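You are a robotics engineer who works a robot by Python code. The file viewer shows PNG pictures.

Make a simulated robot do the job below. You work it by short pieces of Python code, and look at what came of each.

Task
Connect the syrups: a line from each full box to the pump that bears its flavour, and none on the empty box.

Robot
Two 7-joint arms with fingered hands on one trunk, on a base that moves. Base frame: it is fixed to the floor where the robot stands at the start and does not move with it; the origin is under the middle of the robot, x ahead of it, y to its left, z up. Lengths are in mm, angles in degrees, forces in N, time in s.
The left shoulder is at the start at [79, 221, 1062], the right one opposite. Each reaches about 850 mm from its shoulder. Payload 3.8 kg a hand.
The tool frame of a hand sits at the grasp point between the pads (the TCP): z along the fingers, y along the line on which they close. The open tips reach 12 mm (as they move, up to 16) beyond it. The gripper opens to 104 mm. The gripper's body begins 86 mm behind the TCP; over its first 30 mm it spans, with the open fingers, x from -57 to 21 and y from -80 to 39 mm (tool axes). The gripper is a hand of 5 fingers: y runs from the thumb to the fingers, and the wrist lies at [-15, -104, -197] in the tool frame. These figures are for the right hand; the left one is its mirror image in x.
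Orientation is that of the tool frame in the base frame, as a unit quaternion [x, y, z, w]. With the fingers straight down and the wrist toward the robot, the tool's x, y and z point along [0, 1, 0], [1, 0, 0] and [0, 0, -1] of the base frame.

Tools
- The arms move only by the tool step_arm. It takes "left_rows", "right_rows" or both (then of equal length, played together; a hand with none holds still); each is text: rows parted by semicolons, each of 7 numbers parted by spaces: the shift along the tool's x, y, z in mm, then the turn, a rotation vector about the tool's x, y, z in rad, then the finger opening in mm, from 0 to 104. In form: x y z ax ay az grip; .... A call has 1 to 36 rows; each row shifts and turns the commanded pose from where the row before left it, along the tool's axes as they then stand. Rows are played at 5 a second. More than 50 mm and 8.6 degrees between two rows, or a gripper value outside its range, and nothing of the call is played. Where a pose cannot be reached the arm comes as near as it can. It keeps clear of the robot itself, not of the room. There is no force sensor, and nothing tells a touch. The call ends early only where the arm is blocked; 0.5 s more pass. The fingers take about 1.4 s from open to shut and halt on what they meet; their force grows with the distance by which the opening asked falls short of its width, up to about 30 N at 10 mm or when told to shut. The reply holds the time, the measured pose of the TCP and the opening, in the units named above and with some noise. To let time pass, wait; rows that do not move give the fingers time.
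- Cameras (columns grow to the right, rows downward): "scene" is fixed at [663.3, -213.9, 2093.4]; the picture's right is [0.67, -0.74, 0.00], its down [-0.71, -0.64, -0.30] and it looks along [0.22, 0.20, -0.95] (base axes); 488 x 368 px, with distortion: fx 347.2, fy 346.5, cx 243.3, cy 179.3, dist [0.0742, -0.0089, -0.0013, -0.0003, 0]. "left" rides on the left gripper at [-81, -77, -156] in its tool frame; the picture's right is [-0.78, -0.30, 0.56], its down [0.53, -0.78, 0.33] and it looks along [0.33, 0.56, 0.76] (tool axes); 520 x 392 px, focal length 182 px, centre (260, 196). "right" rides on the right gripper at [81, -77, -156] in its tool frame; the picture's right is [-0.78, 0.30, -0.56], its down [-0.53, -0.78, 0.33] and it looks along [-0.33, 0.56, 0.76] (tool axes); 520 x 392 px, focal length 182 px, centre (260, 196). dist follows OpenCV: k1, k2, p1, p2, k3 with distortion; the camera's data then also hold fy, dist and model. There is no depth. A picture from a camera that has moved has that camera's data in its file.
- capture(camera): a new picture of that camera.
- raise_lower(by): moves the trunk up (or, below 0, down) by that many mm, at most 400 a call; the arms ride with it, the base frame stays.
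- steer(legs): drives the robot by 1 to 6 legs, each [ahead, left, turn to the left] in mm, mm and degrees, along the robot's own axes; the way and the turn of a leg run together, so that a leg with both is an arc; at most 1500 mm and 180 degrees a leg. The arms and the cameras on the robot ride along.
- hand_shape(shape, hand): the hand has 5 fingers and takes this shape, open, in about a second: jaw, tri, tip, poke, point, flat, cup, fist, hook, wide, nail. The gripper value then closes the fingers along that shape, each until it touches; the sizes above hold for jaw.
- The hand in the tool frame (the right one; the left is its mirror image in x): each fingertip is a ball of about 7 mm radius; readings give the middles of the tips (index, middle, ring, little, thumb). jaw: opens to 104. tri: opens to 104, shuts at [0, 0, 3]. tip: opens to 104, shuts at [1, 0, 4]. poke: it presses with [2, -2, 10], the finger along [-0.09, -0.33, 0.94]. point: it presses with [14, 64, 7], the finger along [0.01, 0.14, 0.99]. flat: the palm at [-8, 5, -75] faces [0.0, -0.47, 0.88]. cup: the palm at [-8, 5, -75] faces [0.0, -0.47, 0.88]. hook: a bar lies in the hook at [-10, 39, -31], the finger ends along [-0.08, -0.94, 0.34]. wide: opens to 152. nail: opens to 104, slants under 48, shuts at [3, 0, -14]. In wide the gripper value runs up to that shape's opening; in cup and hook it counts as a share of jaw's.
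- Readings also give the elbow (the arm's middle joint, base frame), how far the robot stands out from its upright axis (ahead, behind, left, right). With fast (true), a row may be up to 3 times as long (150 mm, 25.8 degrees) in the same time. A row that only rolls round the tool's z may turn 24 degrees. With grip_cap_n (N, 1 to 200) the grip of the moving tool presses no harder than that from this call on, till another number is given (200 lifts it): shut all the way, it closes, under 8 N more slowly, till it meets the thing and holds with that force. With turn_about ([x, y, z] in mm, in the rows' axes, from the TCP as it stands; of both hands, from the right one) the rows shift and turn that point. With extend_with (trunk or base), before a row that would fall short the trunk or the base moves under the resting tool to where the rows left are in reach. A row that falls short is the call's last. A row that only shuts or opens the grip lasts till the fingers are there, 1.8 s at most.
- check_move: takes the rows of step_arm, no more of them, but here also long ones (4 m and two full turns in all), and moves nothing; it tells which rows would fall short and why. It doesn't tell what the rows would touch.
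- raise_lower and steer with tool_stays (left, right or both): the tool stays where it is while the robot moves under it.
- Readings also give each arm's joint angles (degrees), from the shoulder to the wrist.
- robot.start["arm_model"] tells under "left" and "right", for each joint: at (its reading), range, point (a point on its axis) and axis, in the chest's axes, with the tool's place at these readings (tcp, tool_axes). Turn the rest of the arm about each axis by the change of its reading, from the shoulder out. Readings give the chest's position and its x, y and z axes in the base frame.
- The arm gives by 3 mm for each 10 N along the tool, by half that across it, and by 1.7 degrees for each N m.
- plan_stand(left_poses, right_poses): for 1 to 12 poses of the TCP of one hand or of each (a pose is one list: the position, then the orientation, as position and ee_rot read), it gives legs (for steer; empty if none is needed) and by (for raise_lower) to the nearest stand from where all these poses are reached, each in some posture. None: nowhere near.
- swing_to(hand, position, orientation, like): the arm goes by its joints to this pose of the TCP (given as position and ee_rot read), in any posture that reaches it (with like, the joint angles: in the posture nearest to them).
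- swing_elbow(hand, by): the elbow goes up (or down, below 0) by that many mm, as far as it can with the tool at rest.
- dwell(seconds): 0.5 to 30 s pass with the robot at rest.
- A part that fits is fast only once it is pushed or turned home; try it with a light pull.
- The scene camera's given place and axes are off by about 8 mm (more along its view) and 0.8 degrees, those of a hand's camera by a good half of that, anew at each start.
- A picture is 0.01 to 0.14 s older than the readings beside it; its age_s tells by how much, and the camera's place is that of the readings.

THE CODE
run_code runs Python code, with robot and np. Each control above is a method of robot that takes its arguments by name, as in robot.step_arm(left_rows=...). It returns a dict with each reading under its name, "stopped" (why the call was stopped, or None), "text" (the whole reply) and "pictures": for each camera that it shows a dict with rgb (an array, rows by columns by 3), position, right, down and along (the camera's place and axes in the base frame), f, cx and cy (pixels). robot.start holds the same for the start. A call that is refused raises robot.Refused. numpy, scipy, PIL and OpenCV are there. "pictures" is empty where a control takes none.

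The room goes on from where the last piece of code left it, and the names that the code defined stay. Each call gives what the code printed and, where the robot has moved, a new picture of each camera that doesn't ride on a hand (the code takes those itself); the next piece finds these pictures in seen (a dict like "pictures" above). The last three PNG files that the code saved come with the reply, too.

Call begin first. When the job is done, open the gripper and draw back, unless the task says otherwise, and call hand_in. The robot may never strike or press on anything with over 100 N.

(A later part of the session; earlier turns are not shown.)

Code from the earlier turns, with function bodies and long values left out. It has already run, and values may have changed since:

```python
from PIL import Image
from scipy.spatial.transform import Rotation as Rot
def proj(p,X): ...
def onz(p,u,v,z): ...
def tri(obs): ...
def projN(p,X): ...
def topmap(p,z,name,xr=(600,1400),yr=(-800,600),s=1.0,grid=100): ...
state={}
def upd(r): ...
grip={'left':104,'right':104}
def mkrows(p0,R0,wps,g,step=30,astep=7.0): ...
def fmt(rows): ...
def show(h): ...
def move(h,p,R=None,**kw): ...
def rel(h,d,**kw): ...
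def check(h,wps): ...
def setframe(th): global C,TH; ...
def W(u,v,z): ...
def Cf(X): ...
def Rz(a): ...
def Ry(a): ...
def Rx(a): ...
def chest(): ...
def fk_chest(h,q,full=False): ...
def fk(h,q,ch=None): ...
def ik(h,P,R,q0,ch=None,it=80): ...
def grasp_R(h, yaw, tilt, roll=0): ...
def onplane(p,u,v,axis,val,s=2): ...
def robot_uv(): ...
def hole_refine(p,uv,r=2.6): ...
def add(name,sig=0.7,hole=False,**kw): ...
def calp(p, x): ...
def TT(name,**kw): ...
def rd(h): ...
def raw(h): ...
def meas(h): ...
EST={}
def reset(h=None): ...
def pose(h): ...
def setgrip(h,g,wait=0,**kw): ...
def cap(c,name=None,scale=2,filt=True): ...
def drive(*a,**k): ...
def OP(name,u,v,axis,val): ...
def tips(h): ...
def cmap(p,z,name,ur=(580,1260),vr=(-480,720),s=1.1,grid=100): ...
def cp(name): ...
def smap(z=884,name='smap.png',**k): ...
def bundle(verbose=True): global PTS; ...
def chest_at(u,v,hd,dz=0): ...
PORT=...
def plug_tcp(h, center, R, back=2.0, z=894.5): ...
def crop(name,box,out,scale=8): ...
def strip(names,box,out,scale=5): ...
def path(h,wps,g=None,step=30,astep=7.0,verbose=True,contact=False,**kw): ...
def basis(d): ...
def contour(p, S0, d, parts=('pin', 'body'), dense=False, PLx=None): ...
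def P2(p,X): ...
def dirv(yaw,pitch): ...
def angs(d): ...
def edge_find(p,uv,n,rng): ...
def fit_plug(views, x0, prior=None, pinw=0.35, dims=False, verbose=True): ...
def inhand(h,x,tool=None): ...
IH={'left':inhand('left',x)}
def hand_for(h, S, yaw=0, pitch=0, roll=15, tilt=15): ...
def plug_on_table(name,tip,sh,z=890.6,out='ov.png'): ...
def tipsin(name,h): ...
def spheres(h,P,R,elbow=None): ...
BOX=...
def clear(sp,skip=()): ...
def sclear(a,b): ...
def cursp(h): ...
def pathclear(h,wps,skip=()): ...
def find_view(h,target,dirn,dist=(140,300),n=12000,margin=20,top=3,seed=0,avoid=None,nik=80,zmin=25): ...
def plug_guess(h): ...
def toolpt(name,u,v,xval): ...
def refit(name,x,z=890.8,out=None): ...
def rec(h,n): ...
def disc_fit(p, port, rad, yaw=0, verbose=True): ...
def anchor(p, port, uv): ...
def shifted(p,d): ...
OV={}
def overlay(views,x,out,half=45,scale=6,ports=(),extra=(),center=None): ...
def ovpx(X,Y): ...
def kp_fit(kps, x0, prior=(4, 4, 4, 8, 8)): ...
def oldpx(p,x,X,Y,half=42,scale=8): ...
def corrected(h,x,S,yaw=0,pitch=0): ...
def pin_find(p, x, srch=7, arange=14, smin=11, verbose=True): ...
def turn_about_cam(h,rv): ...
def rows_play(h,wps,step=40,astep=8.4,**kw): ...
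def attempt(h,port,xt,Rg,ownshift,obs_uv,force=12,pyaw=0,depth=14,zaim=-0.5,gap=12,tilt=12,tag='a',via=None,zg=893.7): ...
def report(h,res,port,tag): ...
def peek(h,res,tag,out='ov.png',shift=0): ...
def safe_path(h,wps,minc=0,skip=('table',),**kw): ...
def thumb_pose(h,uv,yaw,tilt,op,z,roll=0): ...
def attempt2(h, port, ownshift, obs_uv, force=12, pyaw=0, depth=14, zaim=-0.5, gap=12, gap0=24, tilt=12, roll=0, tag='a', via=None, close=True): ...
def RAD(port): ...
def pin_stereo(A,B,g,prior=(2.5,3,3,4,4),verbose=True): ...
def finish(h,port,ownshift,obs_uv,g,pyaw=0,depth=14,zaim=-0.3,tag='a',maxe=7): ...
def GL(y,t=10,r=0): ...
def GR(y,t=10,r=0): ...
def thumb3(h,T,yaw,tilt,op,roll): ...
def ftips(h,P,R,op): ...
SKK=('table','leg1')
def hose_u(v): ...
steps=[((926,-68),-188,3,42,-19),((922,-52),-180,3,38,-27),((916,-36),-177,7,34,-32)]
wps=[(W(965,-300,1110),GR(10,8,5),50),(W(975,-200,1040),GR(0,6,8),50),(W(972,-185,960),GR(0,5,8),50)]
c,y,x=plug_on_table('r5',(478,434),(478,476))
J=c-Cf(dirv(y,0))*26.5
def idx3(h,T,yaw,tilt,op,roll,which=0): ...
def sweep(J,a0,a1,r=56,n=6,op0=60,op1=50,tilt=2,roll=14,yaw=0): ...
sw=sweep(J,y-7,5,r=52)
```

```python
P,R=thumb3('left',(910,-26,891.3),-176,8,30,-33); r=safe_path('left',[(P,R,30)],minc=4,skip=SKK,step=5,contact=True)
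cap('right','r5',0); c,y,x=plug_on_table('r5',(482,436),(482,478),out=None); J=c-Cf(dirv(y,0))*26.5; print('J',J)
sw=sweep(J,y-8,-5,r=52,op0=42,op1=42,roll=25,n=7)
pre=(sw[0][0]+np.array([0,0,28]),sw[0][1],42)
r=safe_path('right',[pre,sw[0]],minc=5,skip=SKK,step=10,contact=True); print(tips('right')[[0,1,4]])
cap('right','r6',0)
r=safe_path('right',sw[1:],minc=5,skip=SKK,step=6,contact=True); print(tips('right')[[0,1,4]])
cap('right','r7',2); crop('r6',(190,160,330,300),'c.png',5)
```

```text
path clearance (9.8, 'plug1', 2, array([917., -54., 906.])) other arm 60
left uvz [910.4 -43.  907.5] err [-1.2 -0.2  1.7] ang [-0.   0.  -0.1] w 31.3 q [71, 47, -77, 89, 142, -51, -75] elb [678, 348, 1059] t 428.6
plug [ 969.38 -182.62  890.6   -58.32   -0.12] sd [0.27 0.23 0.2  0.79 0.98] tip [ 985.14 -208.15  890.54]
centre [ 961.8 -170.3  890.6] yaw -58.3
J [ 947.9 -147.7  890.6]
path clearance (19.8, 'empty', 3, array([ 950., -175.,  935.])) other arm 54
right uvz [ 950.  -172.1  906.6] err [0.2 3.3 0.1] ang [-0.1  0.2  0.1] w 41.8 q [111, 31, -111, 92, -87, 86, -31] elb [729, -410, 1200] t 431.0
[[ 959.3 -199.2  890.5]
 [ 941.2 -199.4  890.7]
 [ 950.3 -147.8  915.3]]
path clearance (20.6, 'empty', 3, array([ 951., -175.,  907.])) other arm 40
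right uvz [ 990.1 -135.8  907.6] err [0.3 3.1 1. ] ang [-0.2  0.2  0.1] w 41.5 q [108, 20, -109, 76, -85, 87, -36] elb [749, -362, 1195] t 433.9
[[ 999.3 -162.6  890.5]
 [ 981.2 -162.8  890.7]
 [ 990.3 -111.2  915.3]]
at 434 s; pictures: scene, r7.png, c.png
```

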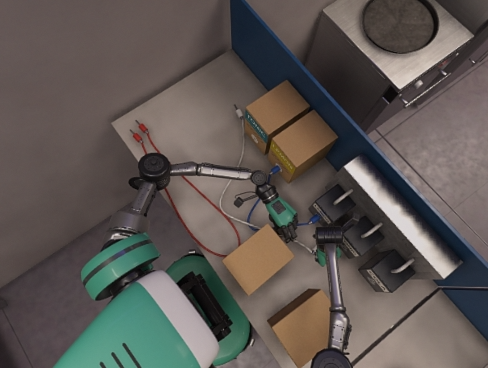

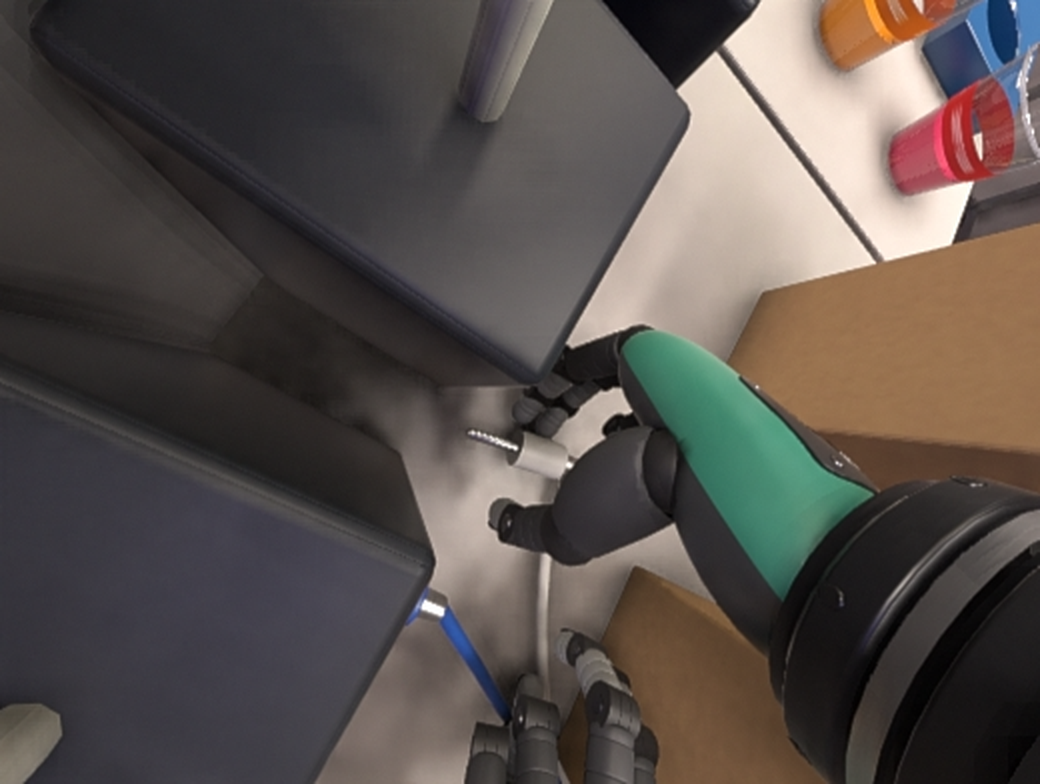

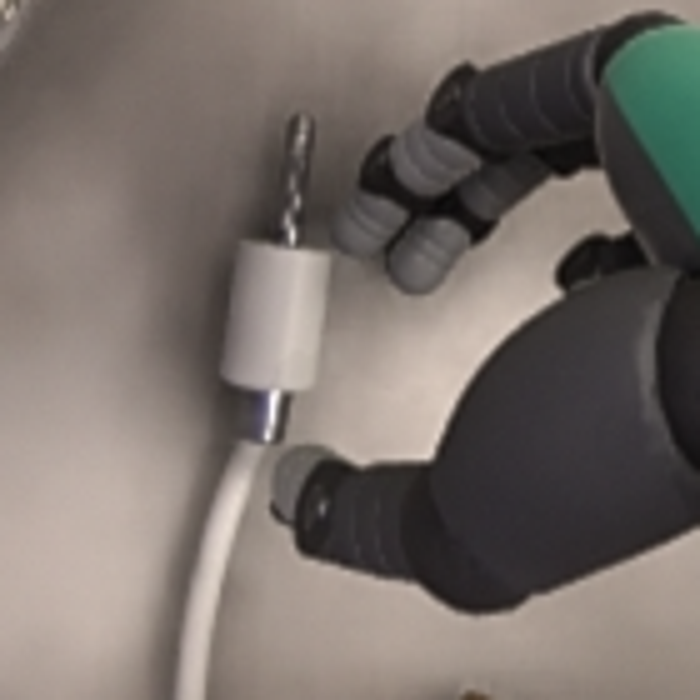

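```python
c,y,x=plug_on_table('r7',(467,434),(518,448))
Rg=GR(min(y,6),8,0); Pg=plug_tcp('right',c,Rg,back=0,z=894.2); print(Cf(Pg))
sp=spheres('right',Pg,Rg); print(clear(sp,SKK),sclear(sp,cursp('left')))
osp=cursp('left'); D=np.linalg.norm(sp[:,None,:3]-osp[None,:,:3],axis=2)-sp[:,None,3]-osp[None,:,3]; print(np.round(D[:,:10]).astype(int))
```

```text
plug [ 991.27 -143.5   890.62   10.12   -0.15] sd [0.32 0.13 0.2  0.48 0.92] tip [1020.8  -138.23  890.54]
centre [ 977.  -146.   890.6] yaw 10.1
[ 976.7 -146.1  894.2]
(2.6, 'cola', 7) 11.803544534446289
[[ 83  71  78 105 130 166 211 246 264 257]
 [104  82  93 118 152 182 227 263 276 270]
 [ 92  68  86 108 142 173 219 254 258 256]
 [ 65  26  39  59 105 122 167 202 211 207]
 [ 46  16  19  46  84 108 154 189 208 200]
 [ 64  12  21  24  85  81 123 156 166 161]
 [ 85  31  35  20  89  64 101 130 141 136]
 [106  54  56  25  96  51  79 102 115 110]
 [151 102  84  75 147 105 135 158 212 194]
 [138  87  75  64 138 101 134 160 199 185]]
at 434 s; pictures: ov.png
```

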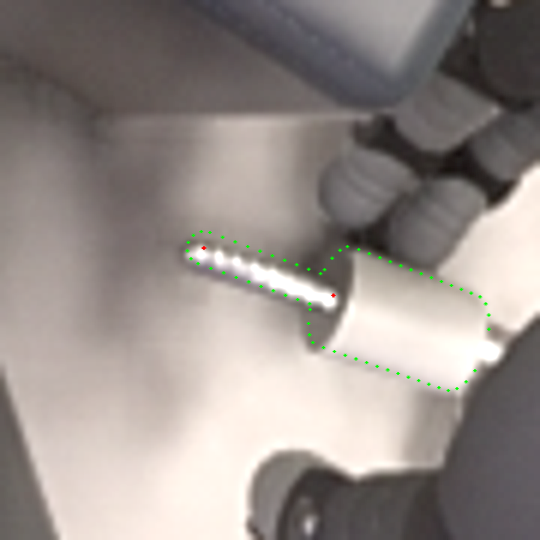

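```python
port=PORT['pT']
av=np.r_[spheres('right',W(984,-191,929),GR(0,6)),spheres('right',W(1010,-191,929),GR(0,6)),spheres('right',W(978,-191,895),GR(0,6))]
BOX['blue']=(830,1000,-60,160,880,925)
allv=[]
for dirn in [(-0.45,0.85,0.25),(-0.3,0.9,0.35)]:
    print(dirn); allv+=find_view('left',port+np.array([-15,0,0]),dirn,dist=(130,300),n=25000,margin=12,avoid=av,nik=150,top=4)
print(state['left_joint angles'])
```

```text
(-0.45, 0.85, 0.25)
0 score 1.86 tcp [1078.3    0.4 1064.6] z [ 89. -26. -37.] turn 69 cam [ 900.    53.6 1017.8] px (187, -112) q [ 88.  53. -90. 103. 118.  13. -79.] elb [ 674.5  372.9 1119. ] (28.1, 'lemon', 4) 23
1 score 1.92 tcp [1065.7    9.5 1045.5] z [ 92. -26. -30.] turn 73 cam [890.9  62.4 986.6] px (158, -115) q [ 65.  53. -67. 104. 108.   9. -84.] elb [ 650.7  374.2 1055. ] (21.6, 'lemon', 4) 28
2 score 1.97 tcp [1067.3    9.4 1040.5] z [ 94. -26. -24.] turn 76 cam [894.9  55.5 969.8] px (169, -121) q [ 38.  37. -33. 103.  97.  -6. -93.] elb [621.3 320.4 954.3] (18.3, 'table', 15) 31
3 score 1.97 tcp [1046.3   41.9 1039.8] z [ 95. -10. -31.] turn 79 cam [863.6  49.1 981.6] px (202, -144) q [ 77.  60. -87. 114. 128.  33. -93.] elb [ 642.1  393.7 1092.3] (20.1, 'cola', 8) 47
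(-0.3, 0.9, 0.35)
[71.4, 46.7, -76.6, 89.0, 142.4, -51.1, -75.3]
at 434 s; pictures: none, as the robot has not moved
```

```python
vsL=allv[0]
Rg=GR(3,6,0); Pg=plug_tcp('right',c,Rg,back=0,z=894.4)
P1,R1=idx3('right',(987,-168,891.5),1,4,36,12)
r=safe_path('right',[(P1,R1,36),(Pg,Rg,30)],minc=3,skip=SKK+('blue',),step=5,astep=4,contact=True); print(tips('right')[[0,1,4]])
cap('right','r8',0); crop('r8',(190,160,330,300),'c.png',6)
```

```text
path clearance (12.2, 'plug1', 4, array([ 977., -146.,  894.])) other arm 13
right uvz [ 976.8 -143.9  894.5] err [0.  2.1 0.1] ang [ 0.2  0.2 -0.1] w 29.8 q [110, 6, -119, 74, -92, 97, -28] elb [757, -295, 1202] t 436.6
[[ 987.  -167.4  891.5]
 [ 969.6 -168.4  889.2]
 [ 976.2 -122.8  890.8]]
at 437 s; pictures: scene, c.png
```

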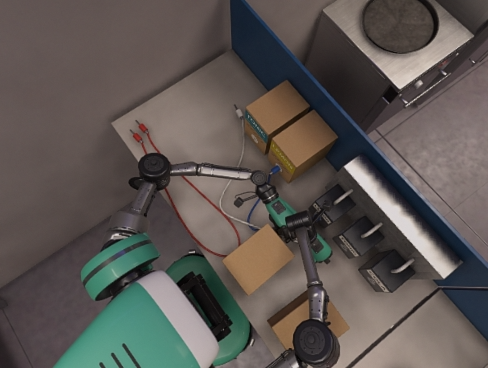

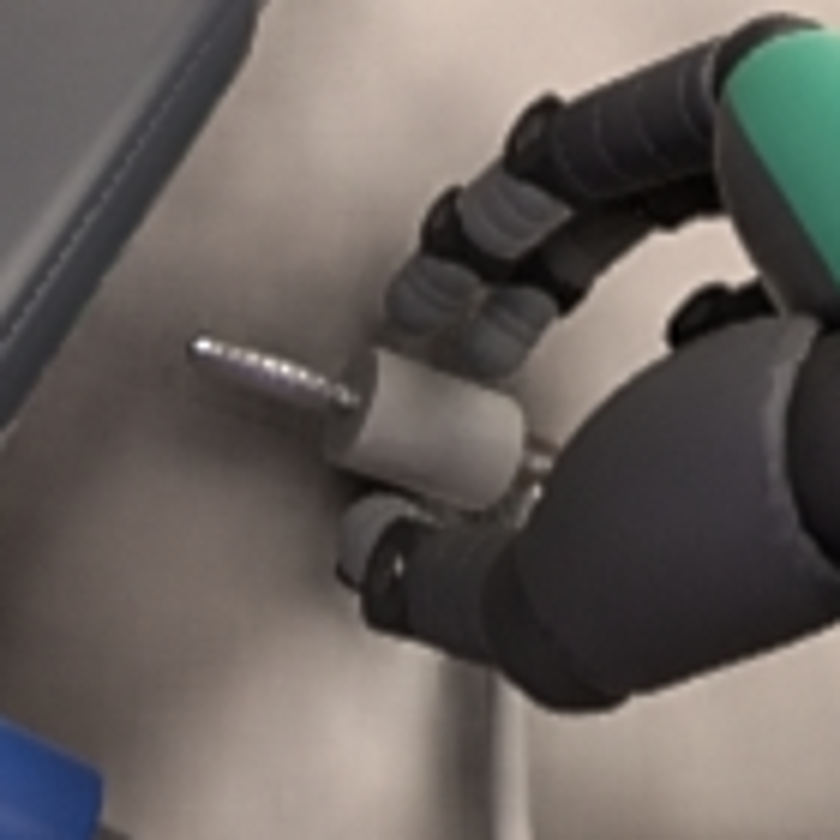

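```python
def avg_pose(h,n=8):
    ps=[];rs=[]
    for i in range(n):
        upd(robot.capture(camera=h)); p,R=meas(h); ps.append(p); rs.append(R)
    return np.mean(ps,0),Rot.from_matrix(np.array(rs)).mean().as_matrix()
def avg_reset(h,n=8):
    p,R=avg_pose(h,n); print(h,'avg - est',Cf(p-pose(h)[0]),np.degrees(Cf(Rot.from_matrix(R@pose(h)[1].T).as_rotvec())),'t',state['time_s']); EST[h]=[p,R,0.3**2]
p,R=pose('right'); rows_play('right',[(p+np.array([0,0,2.5]),R)]); avg_reset('right')
cap('right','r9',2)
xb=fit_plug([cp('r9')],[1040,-60.8,925.9,0,0],prior=[3,3,0.05,0.3,0.3],pinw=0); overlay([cp('r9')],xb,'ov2.png',half=60,scale=5,center=(1020,-61,926))
x=fit_plug([cp('r9')],x,prior=[4,4,0.05,6,0.3]); overlay([cp('r9')],x,'ov.png',half=45,scale=6)
s,d=inhand('right',x); print(s-d*14.5,d)
```

```text
right avg - est [ 1.1  1.5 -0.6] [ 0.1  0.1 -0.1] t 437.3
plug [1039.64  -62.28  925.9    -0.16   -0.02] sd [0.1  0.08 0.05 0.26 0.3 ] tip [1069.64  -62.36  925.9 ]
plug [ 990.78 -141.14  890.62   13.24   -0.15] sd [0.22 0.17 0.05 0.46 0.3 ] tip [1019.98 -134.27  890.54]
[-1.7 -0.2  5.5] [ 1.  -0.2  0.1]
at 437 s; pictures: scene, r9.png, ov2.png, ov.png
```

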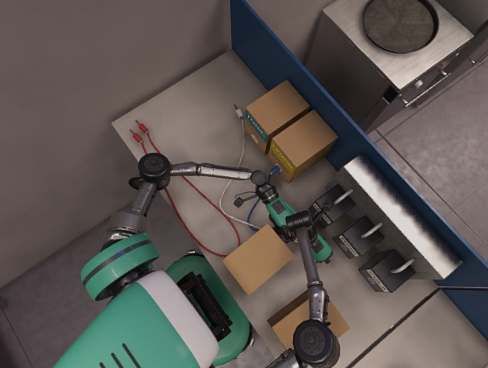

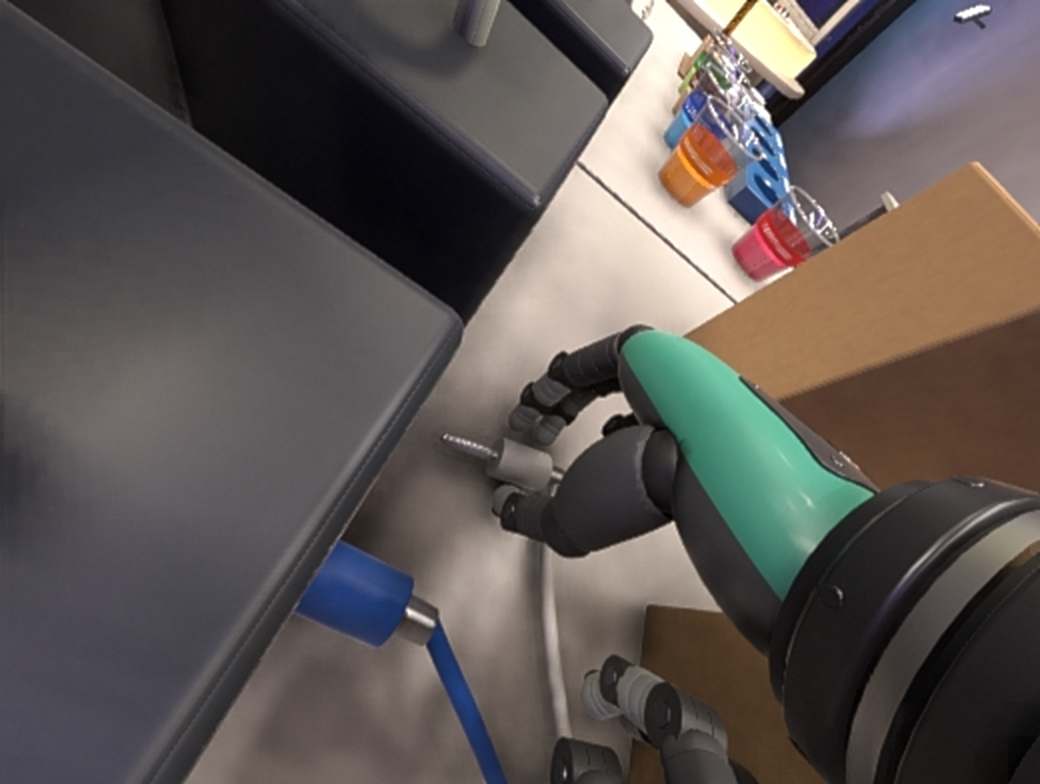

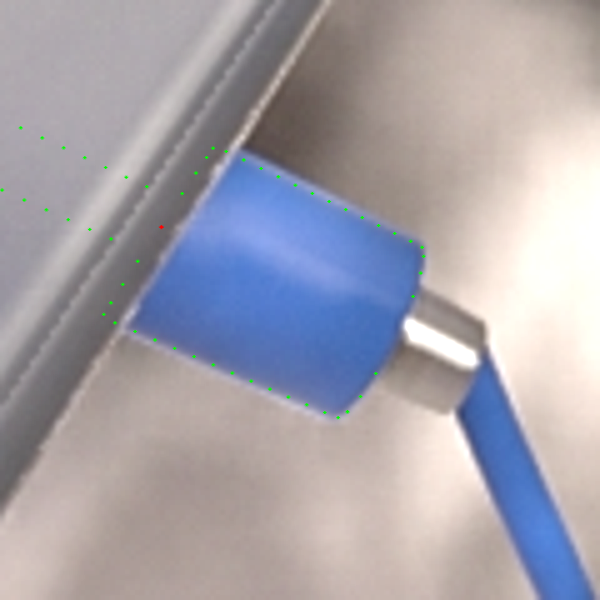

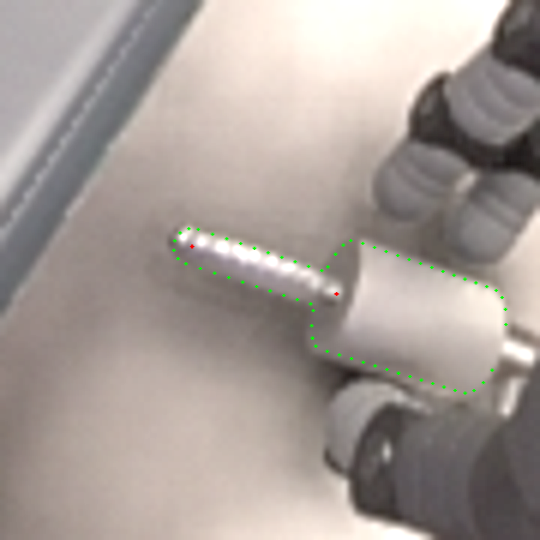

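```python
ownR=np.array([0.5,1.6,-0.3])
p0,R0=pose('left'); P,R=vsL
rv=Rot.from_matrix(R0.T@R).as_rotvec(); Rk=lambda t:R0@Rot.from_rotvec(rv*t).as_matrix()
wl=[(p0+W(8,10,45),R0),(W(990,-5,1030),Rk(0.5)),(P,R)]
print(pathclear('left',wl,skip=SKK+('blue',)))
rows=mkrows(p0,R0,wl,grip['left'],step=45,astep=8.4); print(len(rows)); print(robot.check_move(left_rows=fmt(rows))['text'][:200])
q=state['left_joint angles']
for P_,R_ in wl:
    q,ep,ea,el=ik('left',P_,R_,q); print(q.round(),Cf(el).round(),clear(spheres('left',P_,R_,el),('table','leg1','blue')))
```

```text
path clearance (15.1, 'plug1', 2, array([912., -42., 910.])) other arm -33
-32.93746991887156
12
left hand would fall short: row 3, 4, 5, 6, 7, 8, 9, 10 (row 3: the arm would meet the other arm; short by 15.0 mm and 5.0 degrees; another posture of the arm reaches the last pose; with extend_with t
[ 50.  35. -36.  90. 112. -71. -56.] [662. 308. 981.] (28.7, 'cola', 3)
[ 44.  37. -24. 104.  92. -52. -57.] [641. 321. 972.] (37.0, 'pL', 0)
[ 42.  31. -27. 102.  66. -23. -62.] [644. 295. 953.] (28.1, 'lemon', 4)
at 437 s; pictures: scene
```

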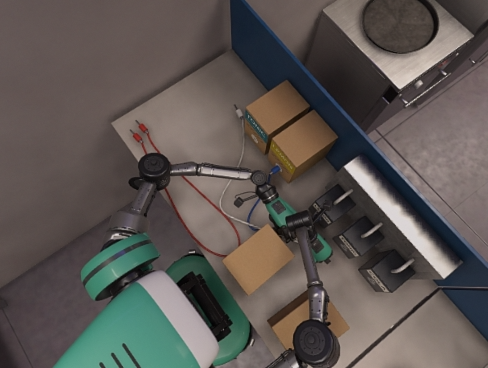

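```python
r=upd(robot.swing_elbow(hand='left',by=60)); print(Cf(state['left_elbow']),state['left_joint angles'],Cf(meas('left')[0]-pose('left')[0]),Cf(meas('right')[0]-pose('right')[0]))
def pc2(h,wps,osp,skip):
    p0,R0=pose(h); worst=(1e9,); ws=(1e9,)
    for wp in wps:
        p1,R1=wp[0],wp[1]; rv=Rot.from_matrix(R0.T@R1).as_rotvec()
        for t in np.linspace(0,1,12)[1:]:
            pp=p0+(p1-p0)*t; sp=spheres(h,pp,R0@Rot.from_rotvec(rv*t).as_matrix()); c=clear(sp,skip)
            if c[0]<worst[0]: worst=(*c,Cf(pp).round())
            s=sclear(sp,osp)
            if s<ws[0]: ws=(round(s),Cf(pp).round())
        p0,R0=p1,R1
    return worst,ws
avR=spheres('right',W(978,-191,895),GR(0,9),W(757,-320,1200))
wl=[(p0+W(6,25,40),R0),(W(945,40,990),Rk(0.15)),(W(1020,40,1045),Rk(0.6)),(P,R)]
print(pc2('left',wl,avR,SKK+('blue',)))
av=np.r_[spheres('right',W(984,-191,929),GR(0,9)),spheres('right',W(1010,-191,929),GR(0,9))]; print(sclear(spheres('left',P,R),av))
cap('right','r10',0); crop('r10',(190,160,330,300),'c.png',4)
```

```text
[ 692.8  348.  1111. ] [88.3, 46.9, -100.1, 88.8, 162.7, -46.1, -88.0] [-1.1 -0.1  0.8] [-0.2  0.3  0. ]
((13.7, 'lemon', 4, array([1047.,   22., 1054.])), (28, array([920., -13., 950.])))
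25.775167276655097
at 439 s; pictures: scene, c.png
```

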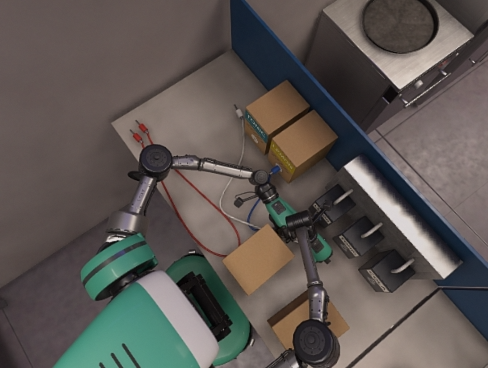

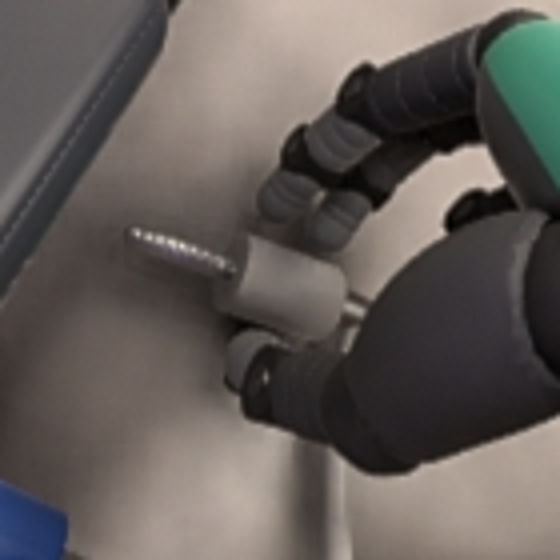

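```python
port=PORT['pT']; h='right'; n=np.array([1.,0,0]); tag='d'
cc=x[:3]-Cf(dirv(x[3],0))*14.5+ownR
Rg=GR(1,9,0); Pg=plug_tcp('right',cc,Rg,back=0,z=894.6); print(Cf(Pg))
rows_play(h,[(Pg,Rg)],step=5)
setgrip(h,0,grip_cap_n=12)
t=np.radians(9); d=np.array([np.cos(t),0,np.sin(t)]); IH[h]=(np.array([0,0,3.6])+d*14.5,d)
S=port-ownR-n*50; S[2]=891.8
rows_play(h,[hand_for(h,S,yaw=0,tilt=9,roll=0)],step=16)
r=rows_play('left',wl,step=48)
ok=not r.get('stopped') and 'short' not in r['text']
cap('left','ld1',0); cap(h,'rd1',0)
uvO=disc_fit(cp('ld1'),port,15)
B=shifted(cp('rd1'),ownR); g=plug_guess(h)+np.r_[ownR,0,0]
a,b,s=pin_find(B,g); res=None
if ok and s>0.07:
    x1=kp_fit([(B,a,27),(B,b,None)],g,prior=(3,3,0.4,6,0.7))
    S=port-n*43; S[2]-=0.5
    rows_play(h,[corrected(h,x1,S,0,-0.5)],step=22)
    res=finish(h,port,ownR,uvO,np.array([*S,0,0.5]),tag=tag)
    report(h,res,port,tag)
```

```text
[ 976.8 -142.9  894.6]
right width 15.6 tips [[8.8, 13.4, 4.1], [-8.2, 17.6, 3.9], [-24.9, -7.1, -56.8], [-36.1, -8.4, -64.1], [0.7, -16.3, 3.0]]
disc shift px [-2.51  3.75] radius 15.05 rms 0.09
pin score 0.188 shift [-3.8  6.2] turn -6.0
plug [ 991.24 -185.71  891.46    5.94   -0.04] sd [0.4  0.75 0.4  2.03 0.7 ] tip [1021.08 -182.6   891.44] res [ 0.03 -0.03 -0.06]
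disc shift px [-2.16  3.9 ] radius 15.1 rms 0.1
anchor shift [-3.2 -1.8 -0.1]
pin score 0.194 shift [0.2 0. ] turn -5.5
pin score 0.133 shift [ 7.2 -2. ] turn 0.5
plug [ 996.61 -194.86  920.04    3.53    0.24] sd [0.28 0.77 0.71 1.97 1.8 ] tip [1026.55 -193.01  920.16] res [-0.06 -0.2   0.39  0.1  -0.01 -0.27]
correction [0.  2.4 5.4]
pushed 1.6000000000000227 err [-1.4 -1.   0.1] w 14.3
at 447 s; pictures: scene, ov.png
```

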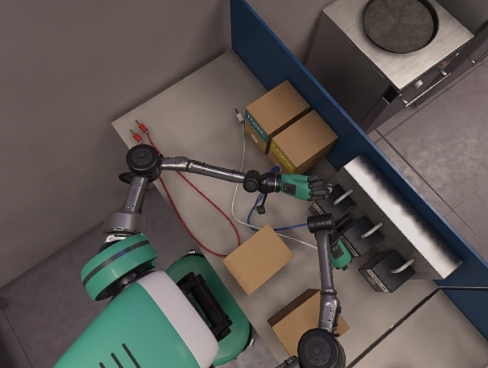

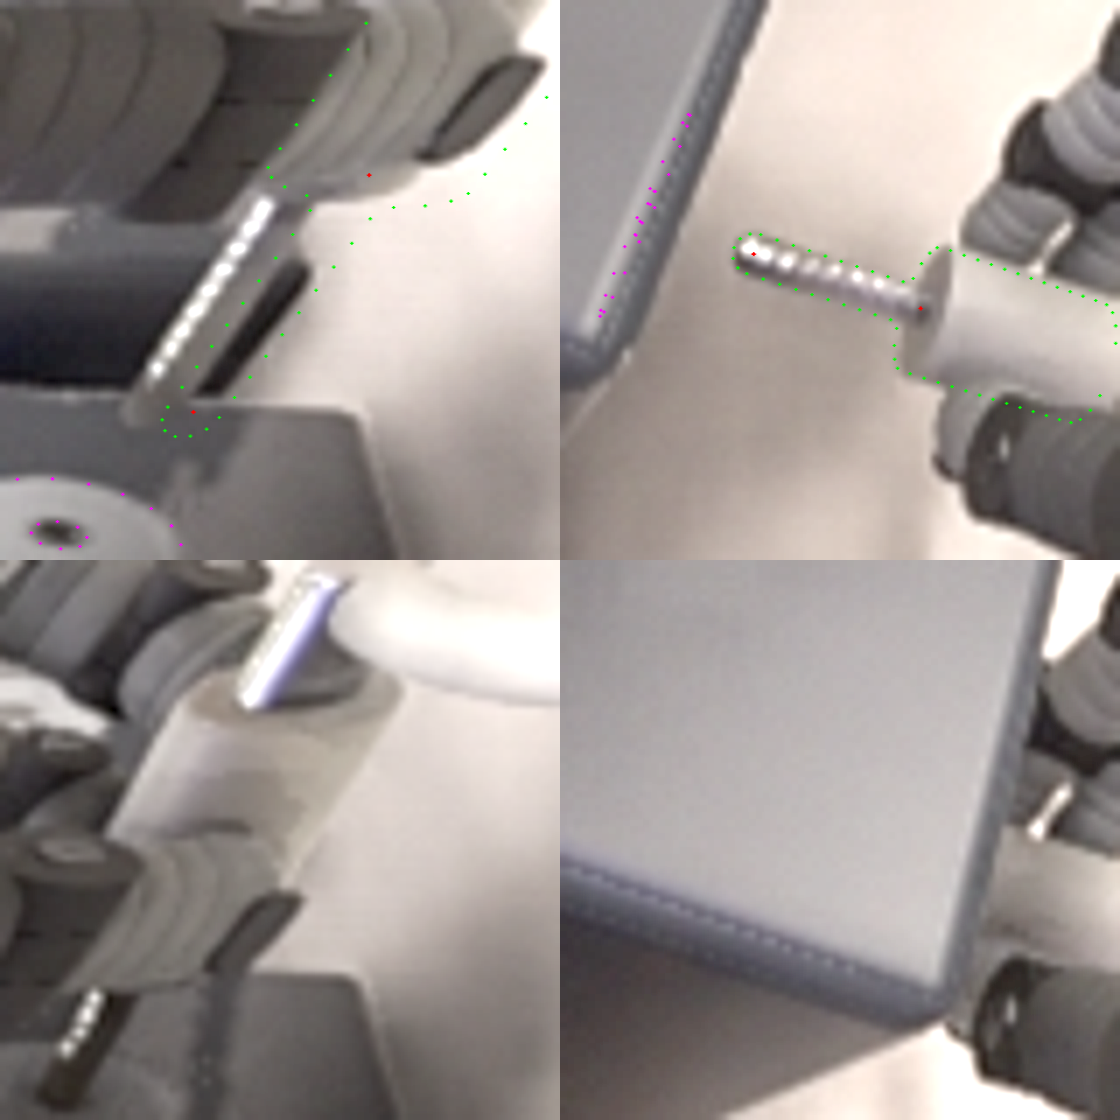

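```python
x0,y0=OV['o'][0]
def br(n,box,s):
    a=np.array(crop(n,box,None,s)).astype(float); return (255*np.clip(a/max(np.percentile(a,97),60),0,1)**0.7).astype(np.uint8)
Image.fromarray(np.concatenate([br('ld2',(x0-30,y0-40,x0+90,y0+100),5),br('ld3',(x0-30,y0-40,x0+90,y0+100),5)],1)).save('c.png')
Image.fromarray(np.concatenate([br('rd2',(210,180,310,280),6),br('rd3',(210,180,310,280),6)],1)).save('c2.png')
print(state['right_fingertips'],Cf(meas('right')[0]))
```

```text
[[8.0, 14.4, 3.5], [-9.0, 15.7, 4.2], [-25.3, -4.8, -64.5], [-36.8, -5.4, -69.9], [-0.8, -16.7, 3.3]] [1007.1 -194.1  935. ]
at 447 s; pictures: c.png, c2.png
```

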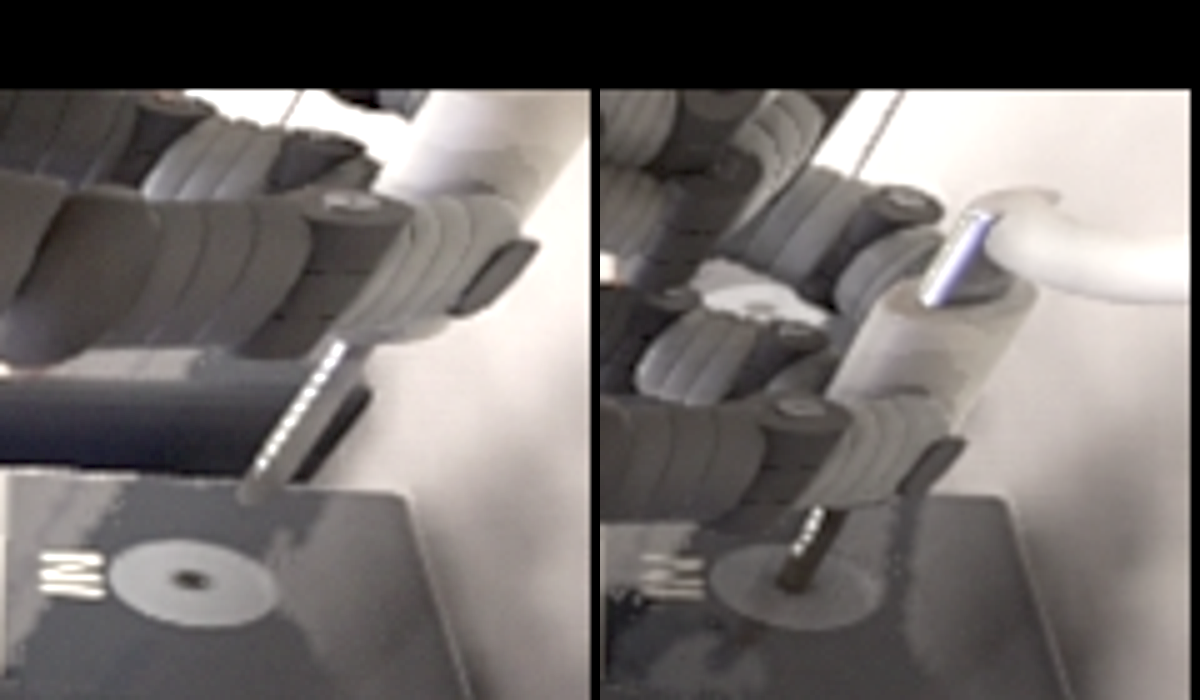

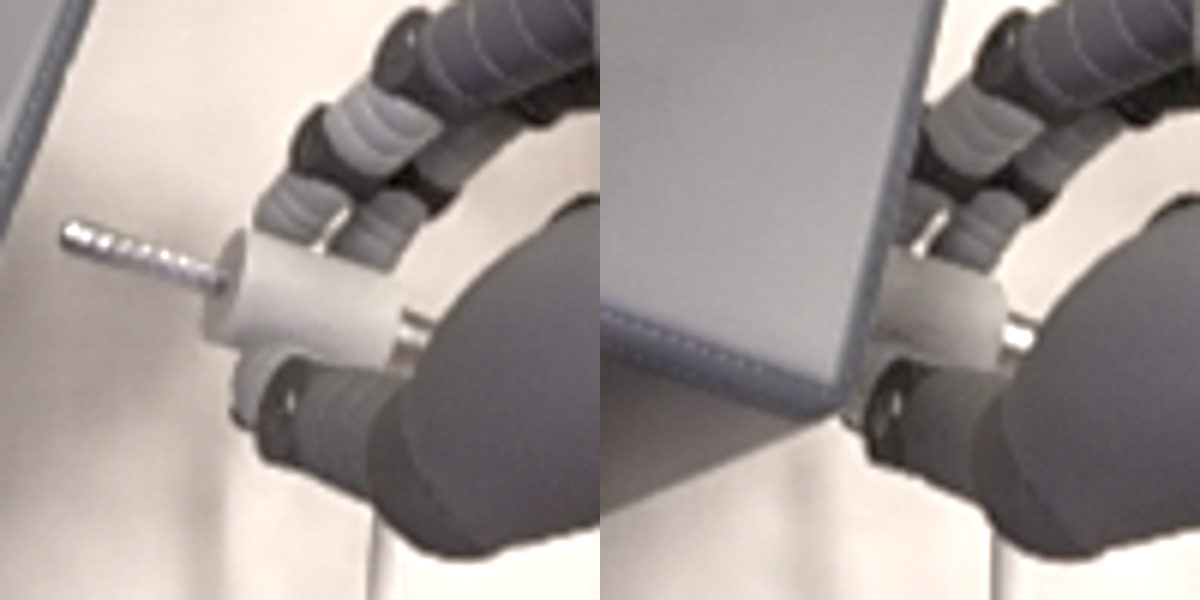

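```python
p,R=pose('right'); rows_play('right',[(p+W(3,0.5,-4),R),(p+W(9,1,-4.5),R)],step=3)
print(Cf(meas('right')[0]),Cf(meas('right')[0]-pose('right')[0]),state['right_width'])
setgrip('right',33)
p,R=pose('right'); r=path('right',[(p+W(-12,0,10),R),(p+W(-35,0,45),R)],step=10)
cap('right','r11',0); cap('left','l12',0)
A=anchor(cp('l12'),port,disc_fit(cp('l12'),port,15)); B=shifted(cp('r11'),ownR)
x=fit_plug([A,B],[1030,port[1],925.9,0,0],prior=[6,1,1,2,2],pinw=0)
overlay([A,B],x,'ov.png',half=55,scale=5,ports=[port],center=(1020,port[1],926))
```

```text
[1015.6 -192.3  930.5] [-2.  -0.1  0.1] 13.8
right width 31.1 tips [[8.9, 23.1, 3.8], [-8.7, 23.8, 3.9], [-24.8, -7.0, -55.8], [-37.2, -8.4, -62.3], [1.0, -24.6, 3.3]]
right uvz [ 981.3 -192.8  974.7] err [-1.2 -0.6 -0.7] ang [ 0.1 -0.  -0.1] w 31.1 q [118, 14, -116, 78, -89, 105, -26] elb [744, -332, 1240] t 451.7
disc shift px [-0.95  1.1 ] radius 15.16 rms 0.08
anchor shift [-1.  -0.4 -0.3]
plug [1027.65 -190.48  926.97   -3.16   -0.63] sd [0.15 0.33 0.2  0.9  0.6 ] tip [1057.6  -192.14  926.64]
at 452 s; pictures: scene, ov.png
```

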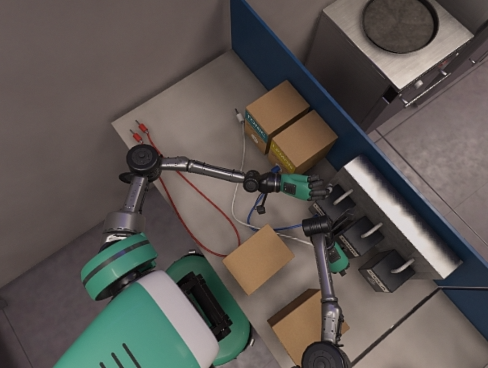

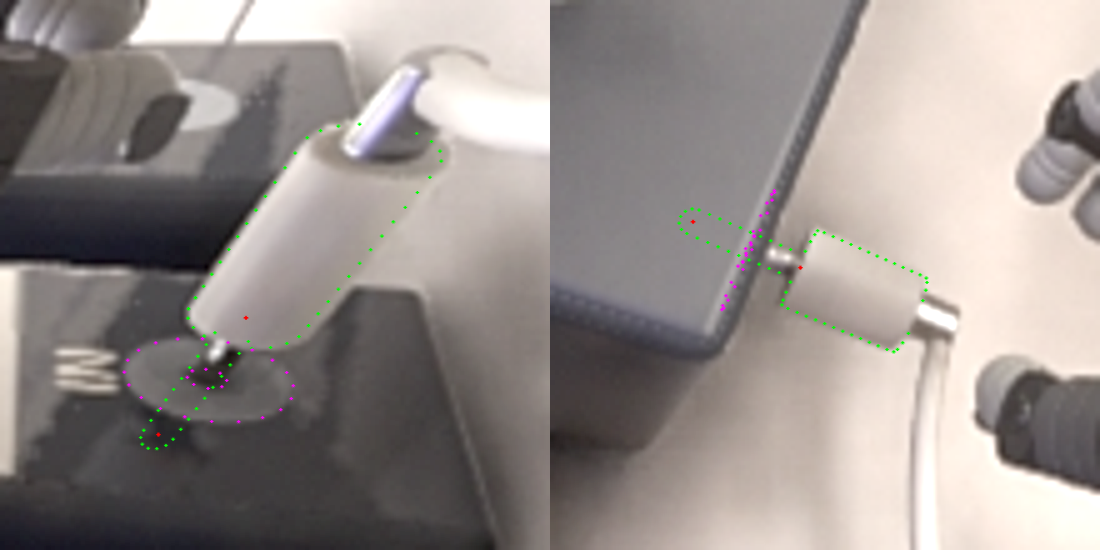

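```python
def seat(h,port,sh_u,pyaw=0,dv=0,tilt=10,force=26,back=3.5,z=929.8,maxlag=9,nmax=7,roll=0):
    n=Cf(dirv(pyaw,0)); nl=Cf(dirv(pyaw+90,0)); R=grasp_R(h,pyaw,tilt,roll)
    T=np.array(port[:3],float)-n*(sh_u+14.5+back)+nl*dv; T[2]=z   # sh_u: gap still open
    path(h,[(W(*(T-n*3+np.array([0,0,22]))),R,33),(W(*T),R,33)],step=8)
    setgrip(h,0,grip_cap_n=force)
    tot=0
    for k in range(nmax):
        st=5 if tot<sh_u else 3.5; tot+=st
        p,R=pose(h); rows_play(h,[(p+W(*(n*st)),R)],step=3)
        e=Cf(meas(h)[0]-pose(h)[0]); adv=(Cf(meas(h)[0])-T)@n; print('advance',round(adv,1),'lag',round(-e@n,1),state[h+'_width'])
        if -e@n>maxlag or (adv>sh_u+3 and -e@n>5.5): break
    p,R=pose(h); rows_play(h,[(p+W(*(n*(e@n))),R)],step=4)
    setgrip(h,33)
    p,R=pose(h); path(h,[(p+W(*(-n*8+np.array([0,0,12]))),R),(p+W(*(-n*35+np.array([0,0,45]))),R)],step=10)
seat('right',port,12.8,dv=-0.8)
cap('right','r11',0); cap('left','l12',0)
A=anchor(cp('l12'),port,disc_fit(cp('l12'),port,15)); B=shifted(cp('r11'),ownR)
x=fit_plug([A,B],[1039,port[1],925.9,0,0],prior=[6,1,1,2,2],pinw=0)
overlay([A,B],x,'ov.png',half=55,scale=5,ports=[port],center=(1020,port[1],926))
```

```text
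right uvz [1010.1 -191.   930.9] err [0.4 0.5 1.1] ang [-0.1 -0.  -0. ] w 31.1 q [114, 12, -119, 74, -95, 97, -30] elb [754, -325, 1221] t 453.6
right width 12.5 tips [[8.7, 14.7, 4.3], [-9.2, 14.6, 3.5], [-24.9, -7.1, -62.7], [-36.1, -6.2, -67.4], [0.4, -13.5, 1.6]]
advance 2.6 lag 2.5 12.5
advance 4.5 lag 5.6 12.6
advance 9.6 lag 5.5 12.6
advance 13.3 lag 5.3 12.5
advance 16.5 lag 5.5 12.5
right width 36.4 tips [[8.6, 26.5, 4.0], [-8.6, 23.6, 4.0], [-24.7, -5.9, -57.5], [-36.5, -8.4, -63.6], [-0.2, -25.7, 3.2]]
right uvz [ 990.5 -191.3  975.6] err [-0.7  0.1  0.6] ang [ 0.1 -0.1 -0. ] w 33.5 q [119, 15, -118, 81, -92, 100, -29] elb [742, -336, 1247] t 463.0
disc shift px [-0.51  0.92] radius 15.03 rms 0.06
anchor shift [-0.8 -0.4 -0. ]
plug [1039.54 -189.71  927.23   -1.21   -1.18] sd [0.17 0.43 0.24 1.21 0.75] tip [1069.53 -190.35  926.61]
at 463 s; pictures: scene, ov.png
```

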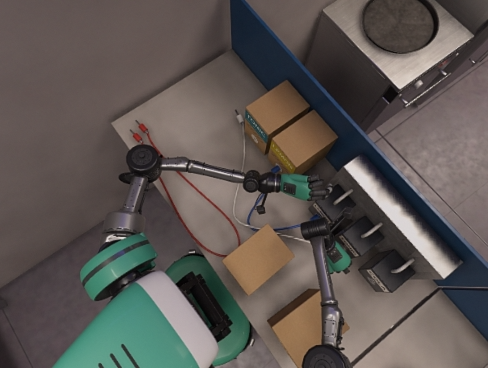

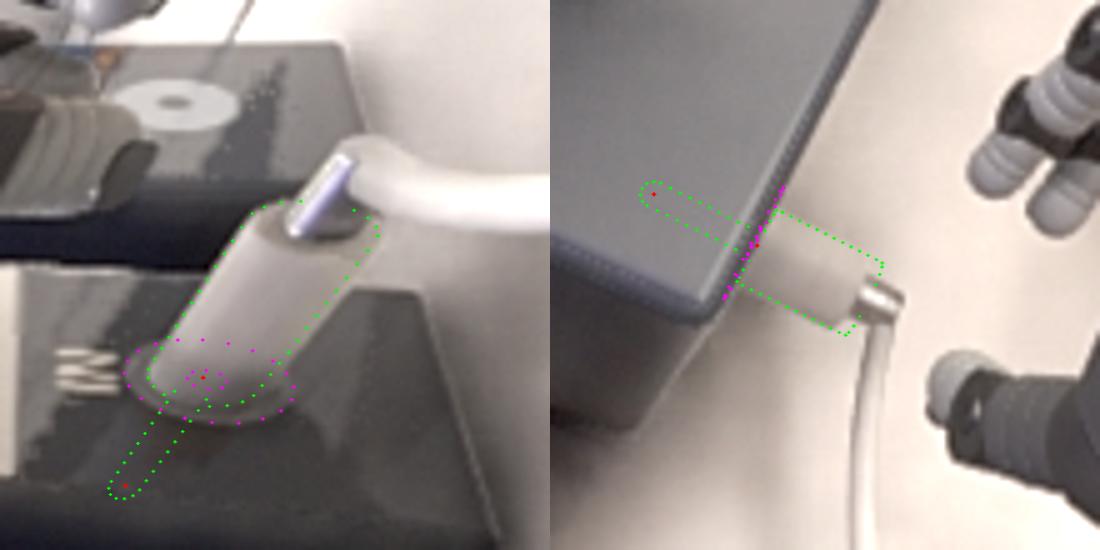

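```python
BOX['plug3']=(990,1040,-205,-176,880,940)
r=safe_path('right',[(W(975,-200,1090),GR(0,8,5)),(W(930,-300,1140),GR(10,8,10))],minc=5,skip=SKK+('blue',))
p0,R0=pose('left'); Rt=GL(-70,10,0); rv=Rot.from_matrix(R0.T@Rt).as_rotvec(); print(np.degrees(np.linalg.norm(rv)))
wl=[(W(1000,20,1100),R0),(W(930,180,1100),R0@Rot.from_rotvec(rv*0.5).as_matrix()),(W(930,380,1020),Rt)]
r=safe_path('left',wl,minc=8,skip=SKK+('blue',))
cap('left','l13',2); smap()
```

```text
path clearance (25.6, 'plug3', 0, array([ 990., -192.,  986.])) other arm 56
right uvz [ 931.4 -299.7 1141.3] err [1.4 0.3 1.3] ang [-0.1  0.  -0. ] w 33.5 q [146, 42, -118, 97, -82, 103, -54] elb [636, -462, 1318] t 465.4
104.82815305510799
path clearance (27.3, 'lemon', 4, array([1071.,    2., 1068.])) other arm 232
left hand would fall short: row 2, 3, 4, 5 (row 2: joint 3, 5 at its end (1 is at the shoulder); short by 12.0 mm and 4.0 degrees; another posture of the arm reaches the last pose; with extend_with the robot looks for a place from which the rows are in reach)
left fingertips at the last pose, as now bent (base frame): [[1007.0, 194.0, 1018.0], [1004.0, 211.0, 1015.0], [972.0, 232.0, 1070.0], [969.0, 244.0, 1075.0], [961.0, 195.0, 1017.0]]
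Traceback (most recent call last):
  File "code131", line 6, in <module>
    r=safe_path('left',wl,minc=8,skip=SKK+('blue',))
  File "code78", line 8, in safe_path
    if 'every row' not in r['text']: print(r['text'][:500]); raise Exception('out of reach')
                                                             ^^^^^^^^^^^^^^^^^^^^^^^^^^^^^^^
Exception: out of reach
at 465 s; pictures: scene
```

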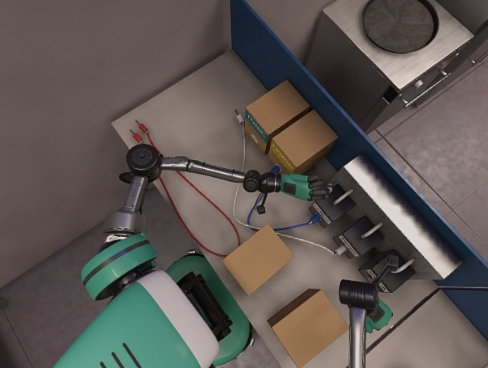

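```python
print(state['left_joint angles'])
p0,R0=pose('left'); R1=GL(-165,8,-25); rv=Rot.from_matrix(R0.T@R1).as_rotvec()
wl=[(W(1020,30,1075),R0@Rot.from_rotvec(rv*0.45).as_matrix()),(W(945,70,1030),R1),(W(925,230,1020),GL(-120,8,-5)),(W(930,380,1010),GL(-70,10,0))]
r=safe_path('left',wl,minc=8,skip=SKK+('blue',))
cap('left','l13',2); smap()
```

```text
[81.0, 53.3, -80.9, 103.2, 127.3, 10.4, -91.5]
path clearance (19.6, 'lemon', 4, array([1052.,   14., 1069.])) other arm 249
left uvz [ 931.2  380.5 1010.4] err [1.2 0.5 0.4] ang [-0.2  0.2  0.1] w 32.4 q [110, 92, -93, 107, 77, -63, 42] elb [493, 453, 1155] t 471.2
at 471 s; pictures: scene, l13.png, smap.png
```

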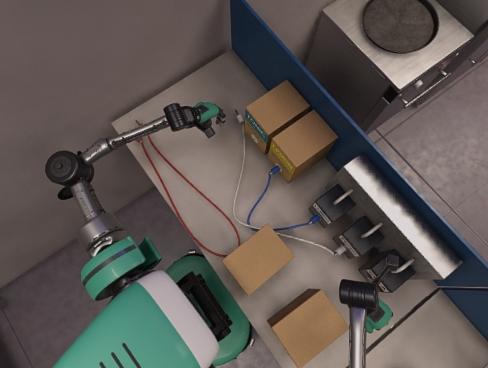

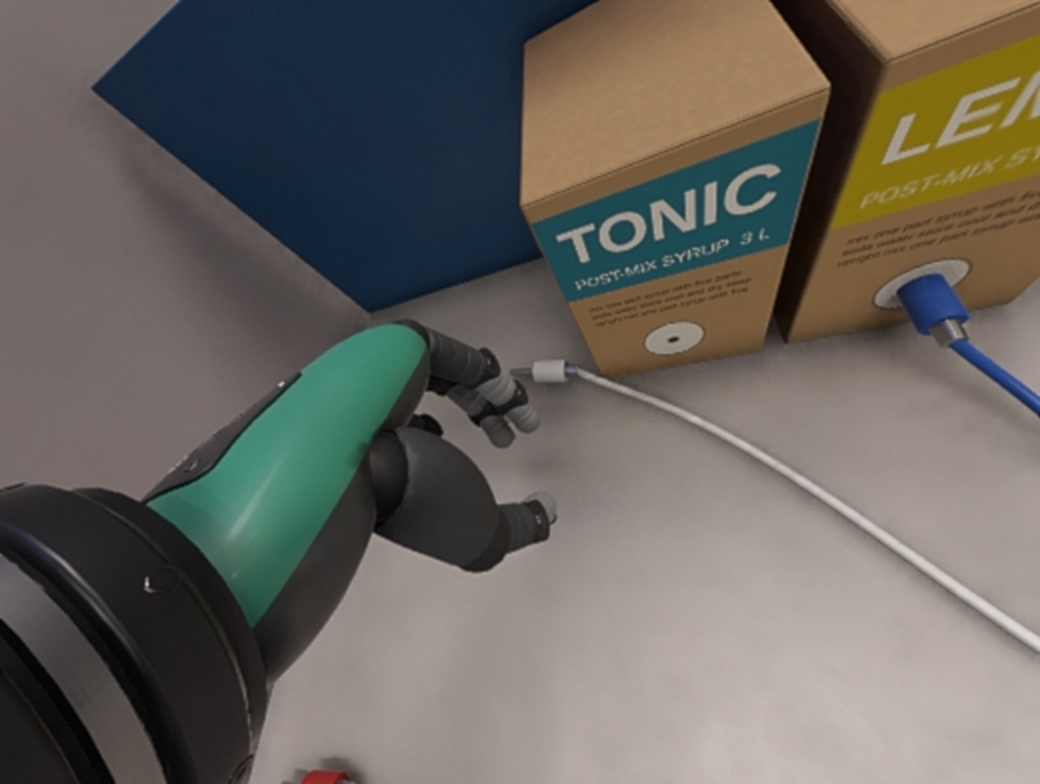

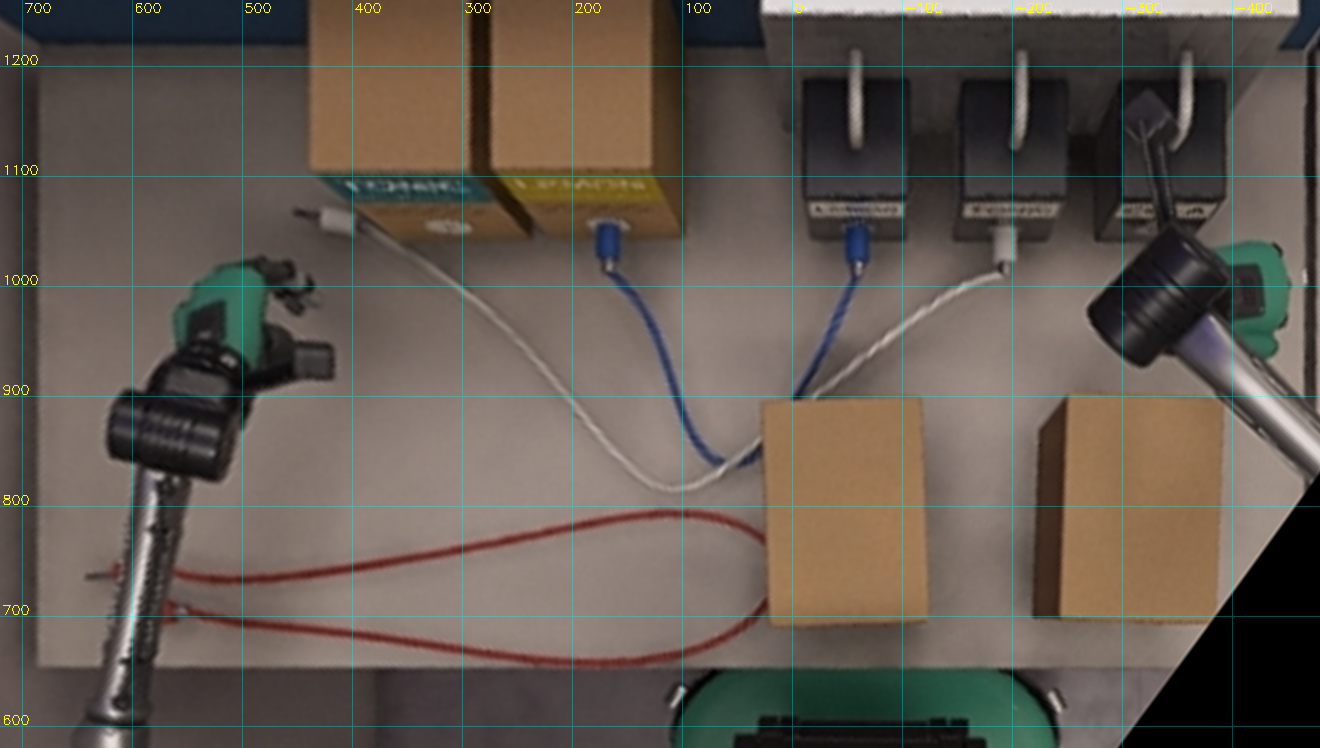

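```python
SK2=SKK+('blue',)
for px in [(575,370),(640,397),(700,422),(800,483),(900,552),(1000,622)]: print(OP('l13',*px,2,884.5))
P,R=thumb3('left',(950,232,891.3),-50,10,46,-20)
wl=[(P+np.array([0,0,60]),R,46),(P,R,46)]
r=safe_path('left',wl,minc=8,skip=SK2,step=15,contact=True); print(tips('left')[[0,1,4]])
cap('left','l14',2)
```

```text
[1054.2  383.7  884.5]
[1016.2  329.4  884.5]
[987.6 288.8 884.5]
[937.6 238.7 884.5]
[896.2 203.  884.5]
[864.2 175.9 884.5]
path clearance (30.3, 'tonic', 1, array([970., 250., 964.])) other arm 360
left uvz [968.  249.3 903.2] err [-2.4 -0.6 -1.2] ang [-0.   0.1 -0.1] w 46.3 q [95, 70, -105, 123, 20, -78, 111] elb [603, 422, 1133] t 474.4
[[998.3 261.7 912.1]
 [988.2 275.  909.2]
 [949.8 231.9 890.7]]
at 474 s; pictures: scene, l14.png
```

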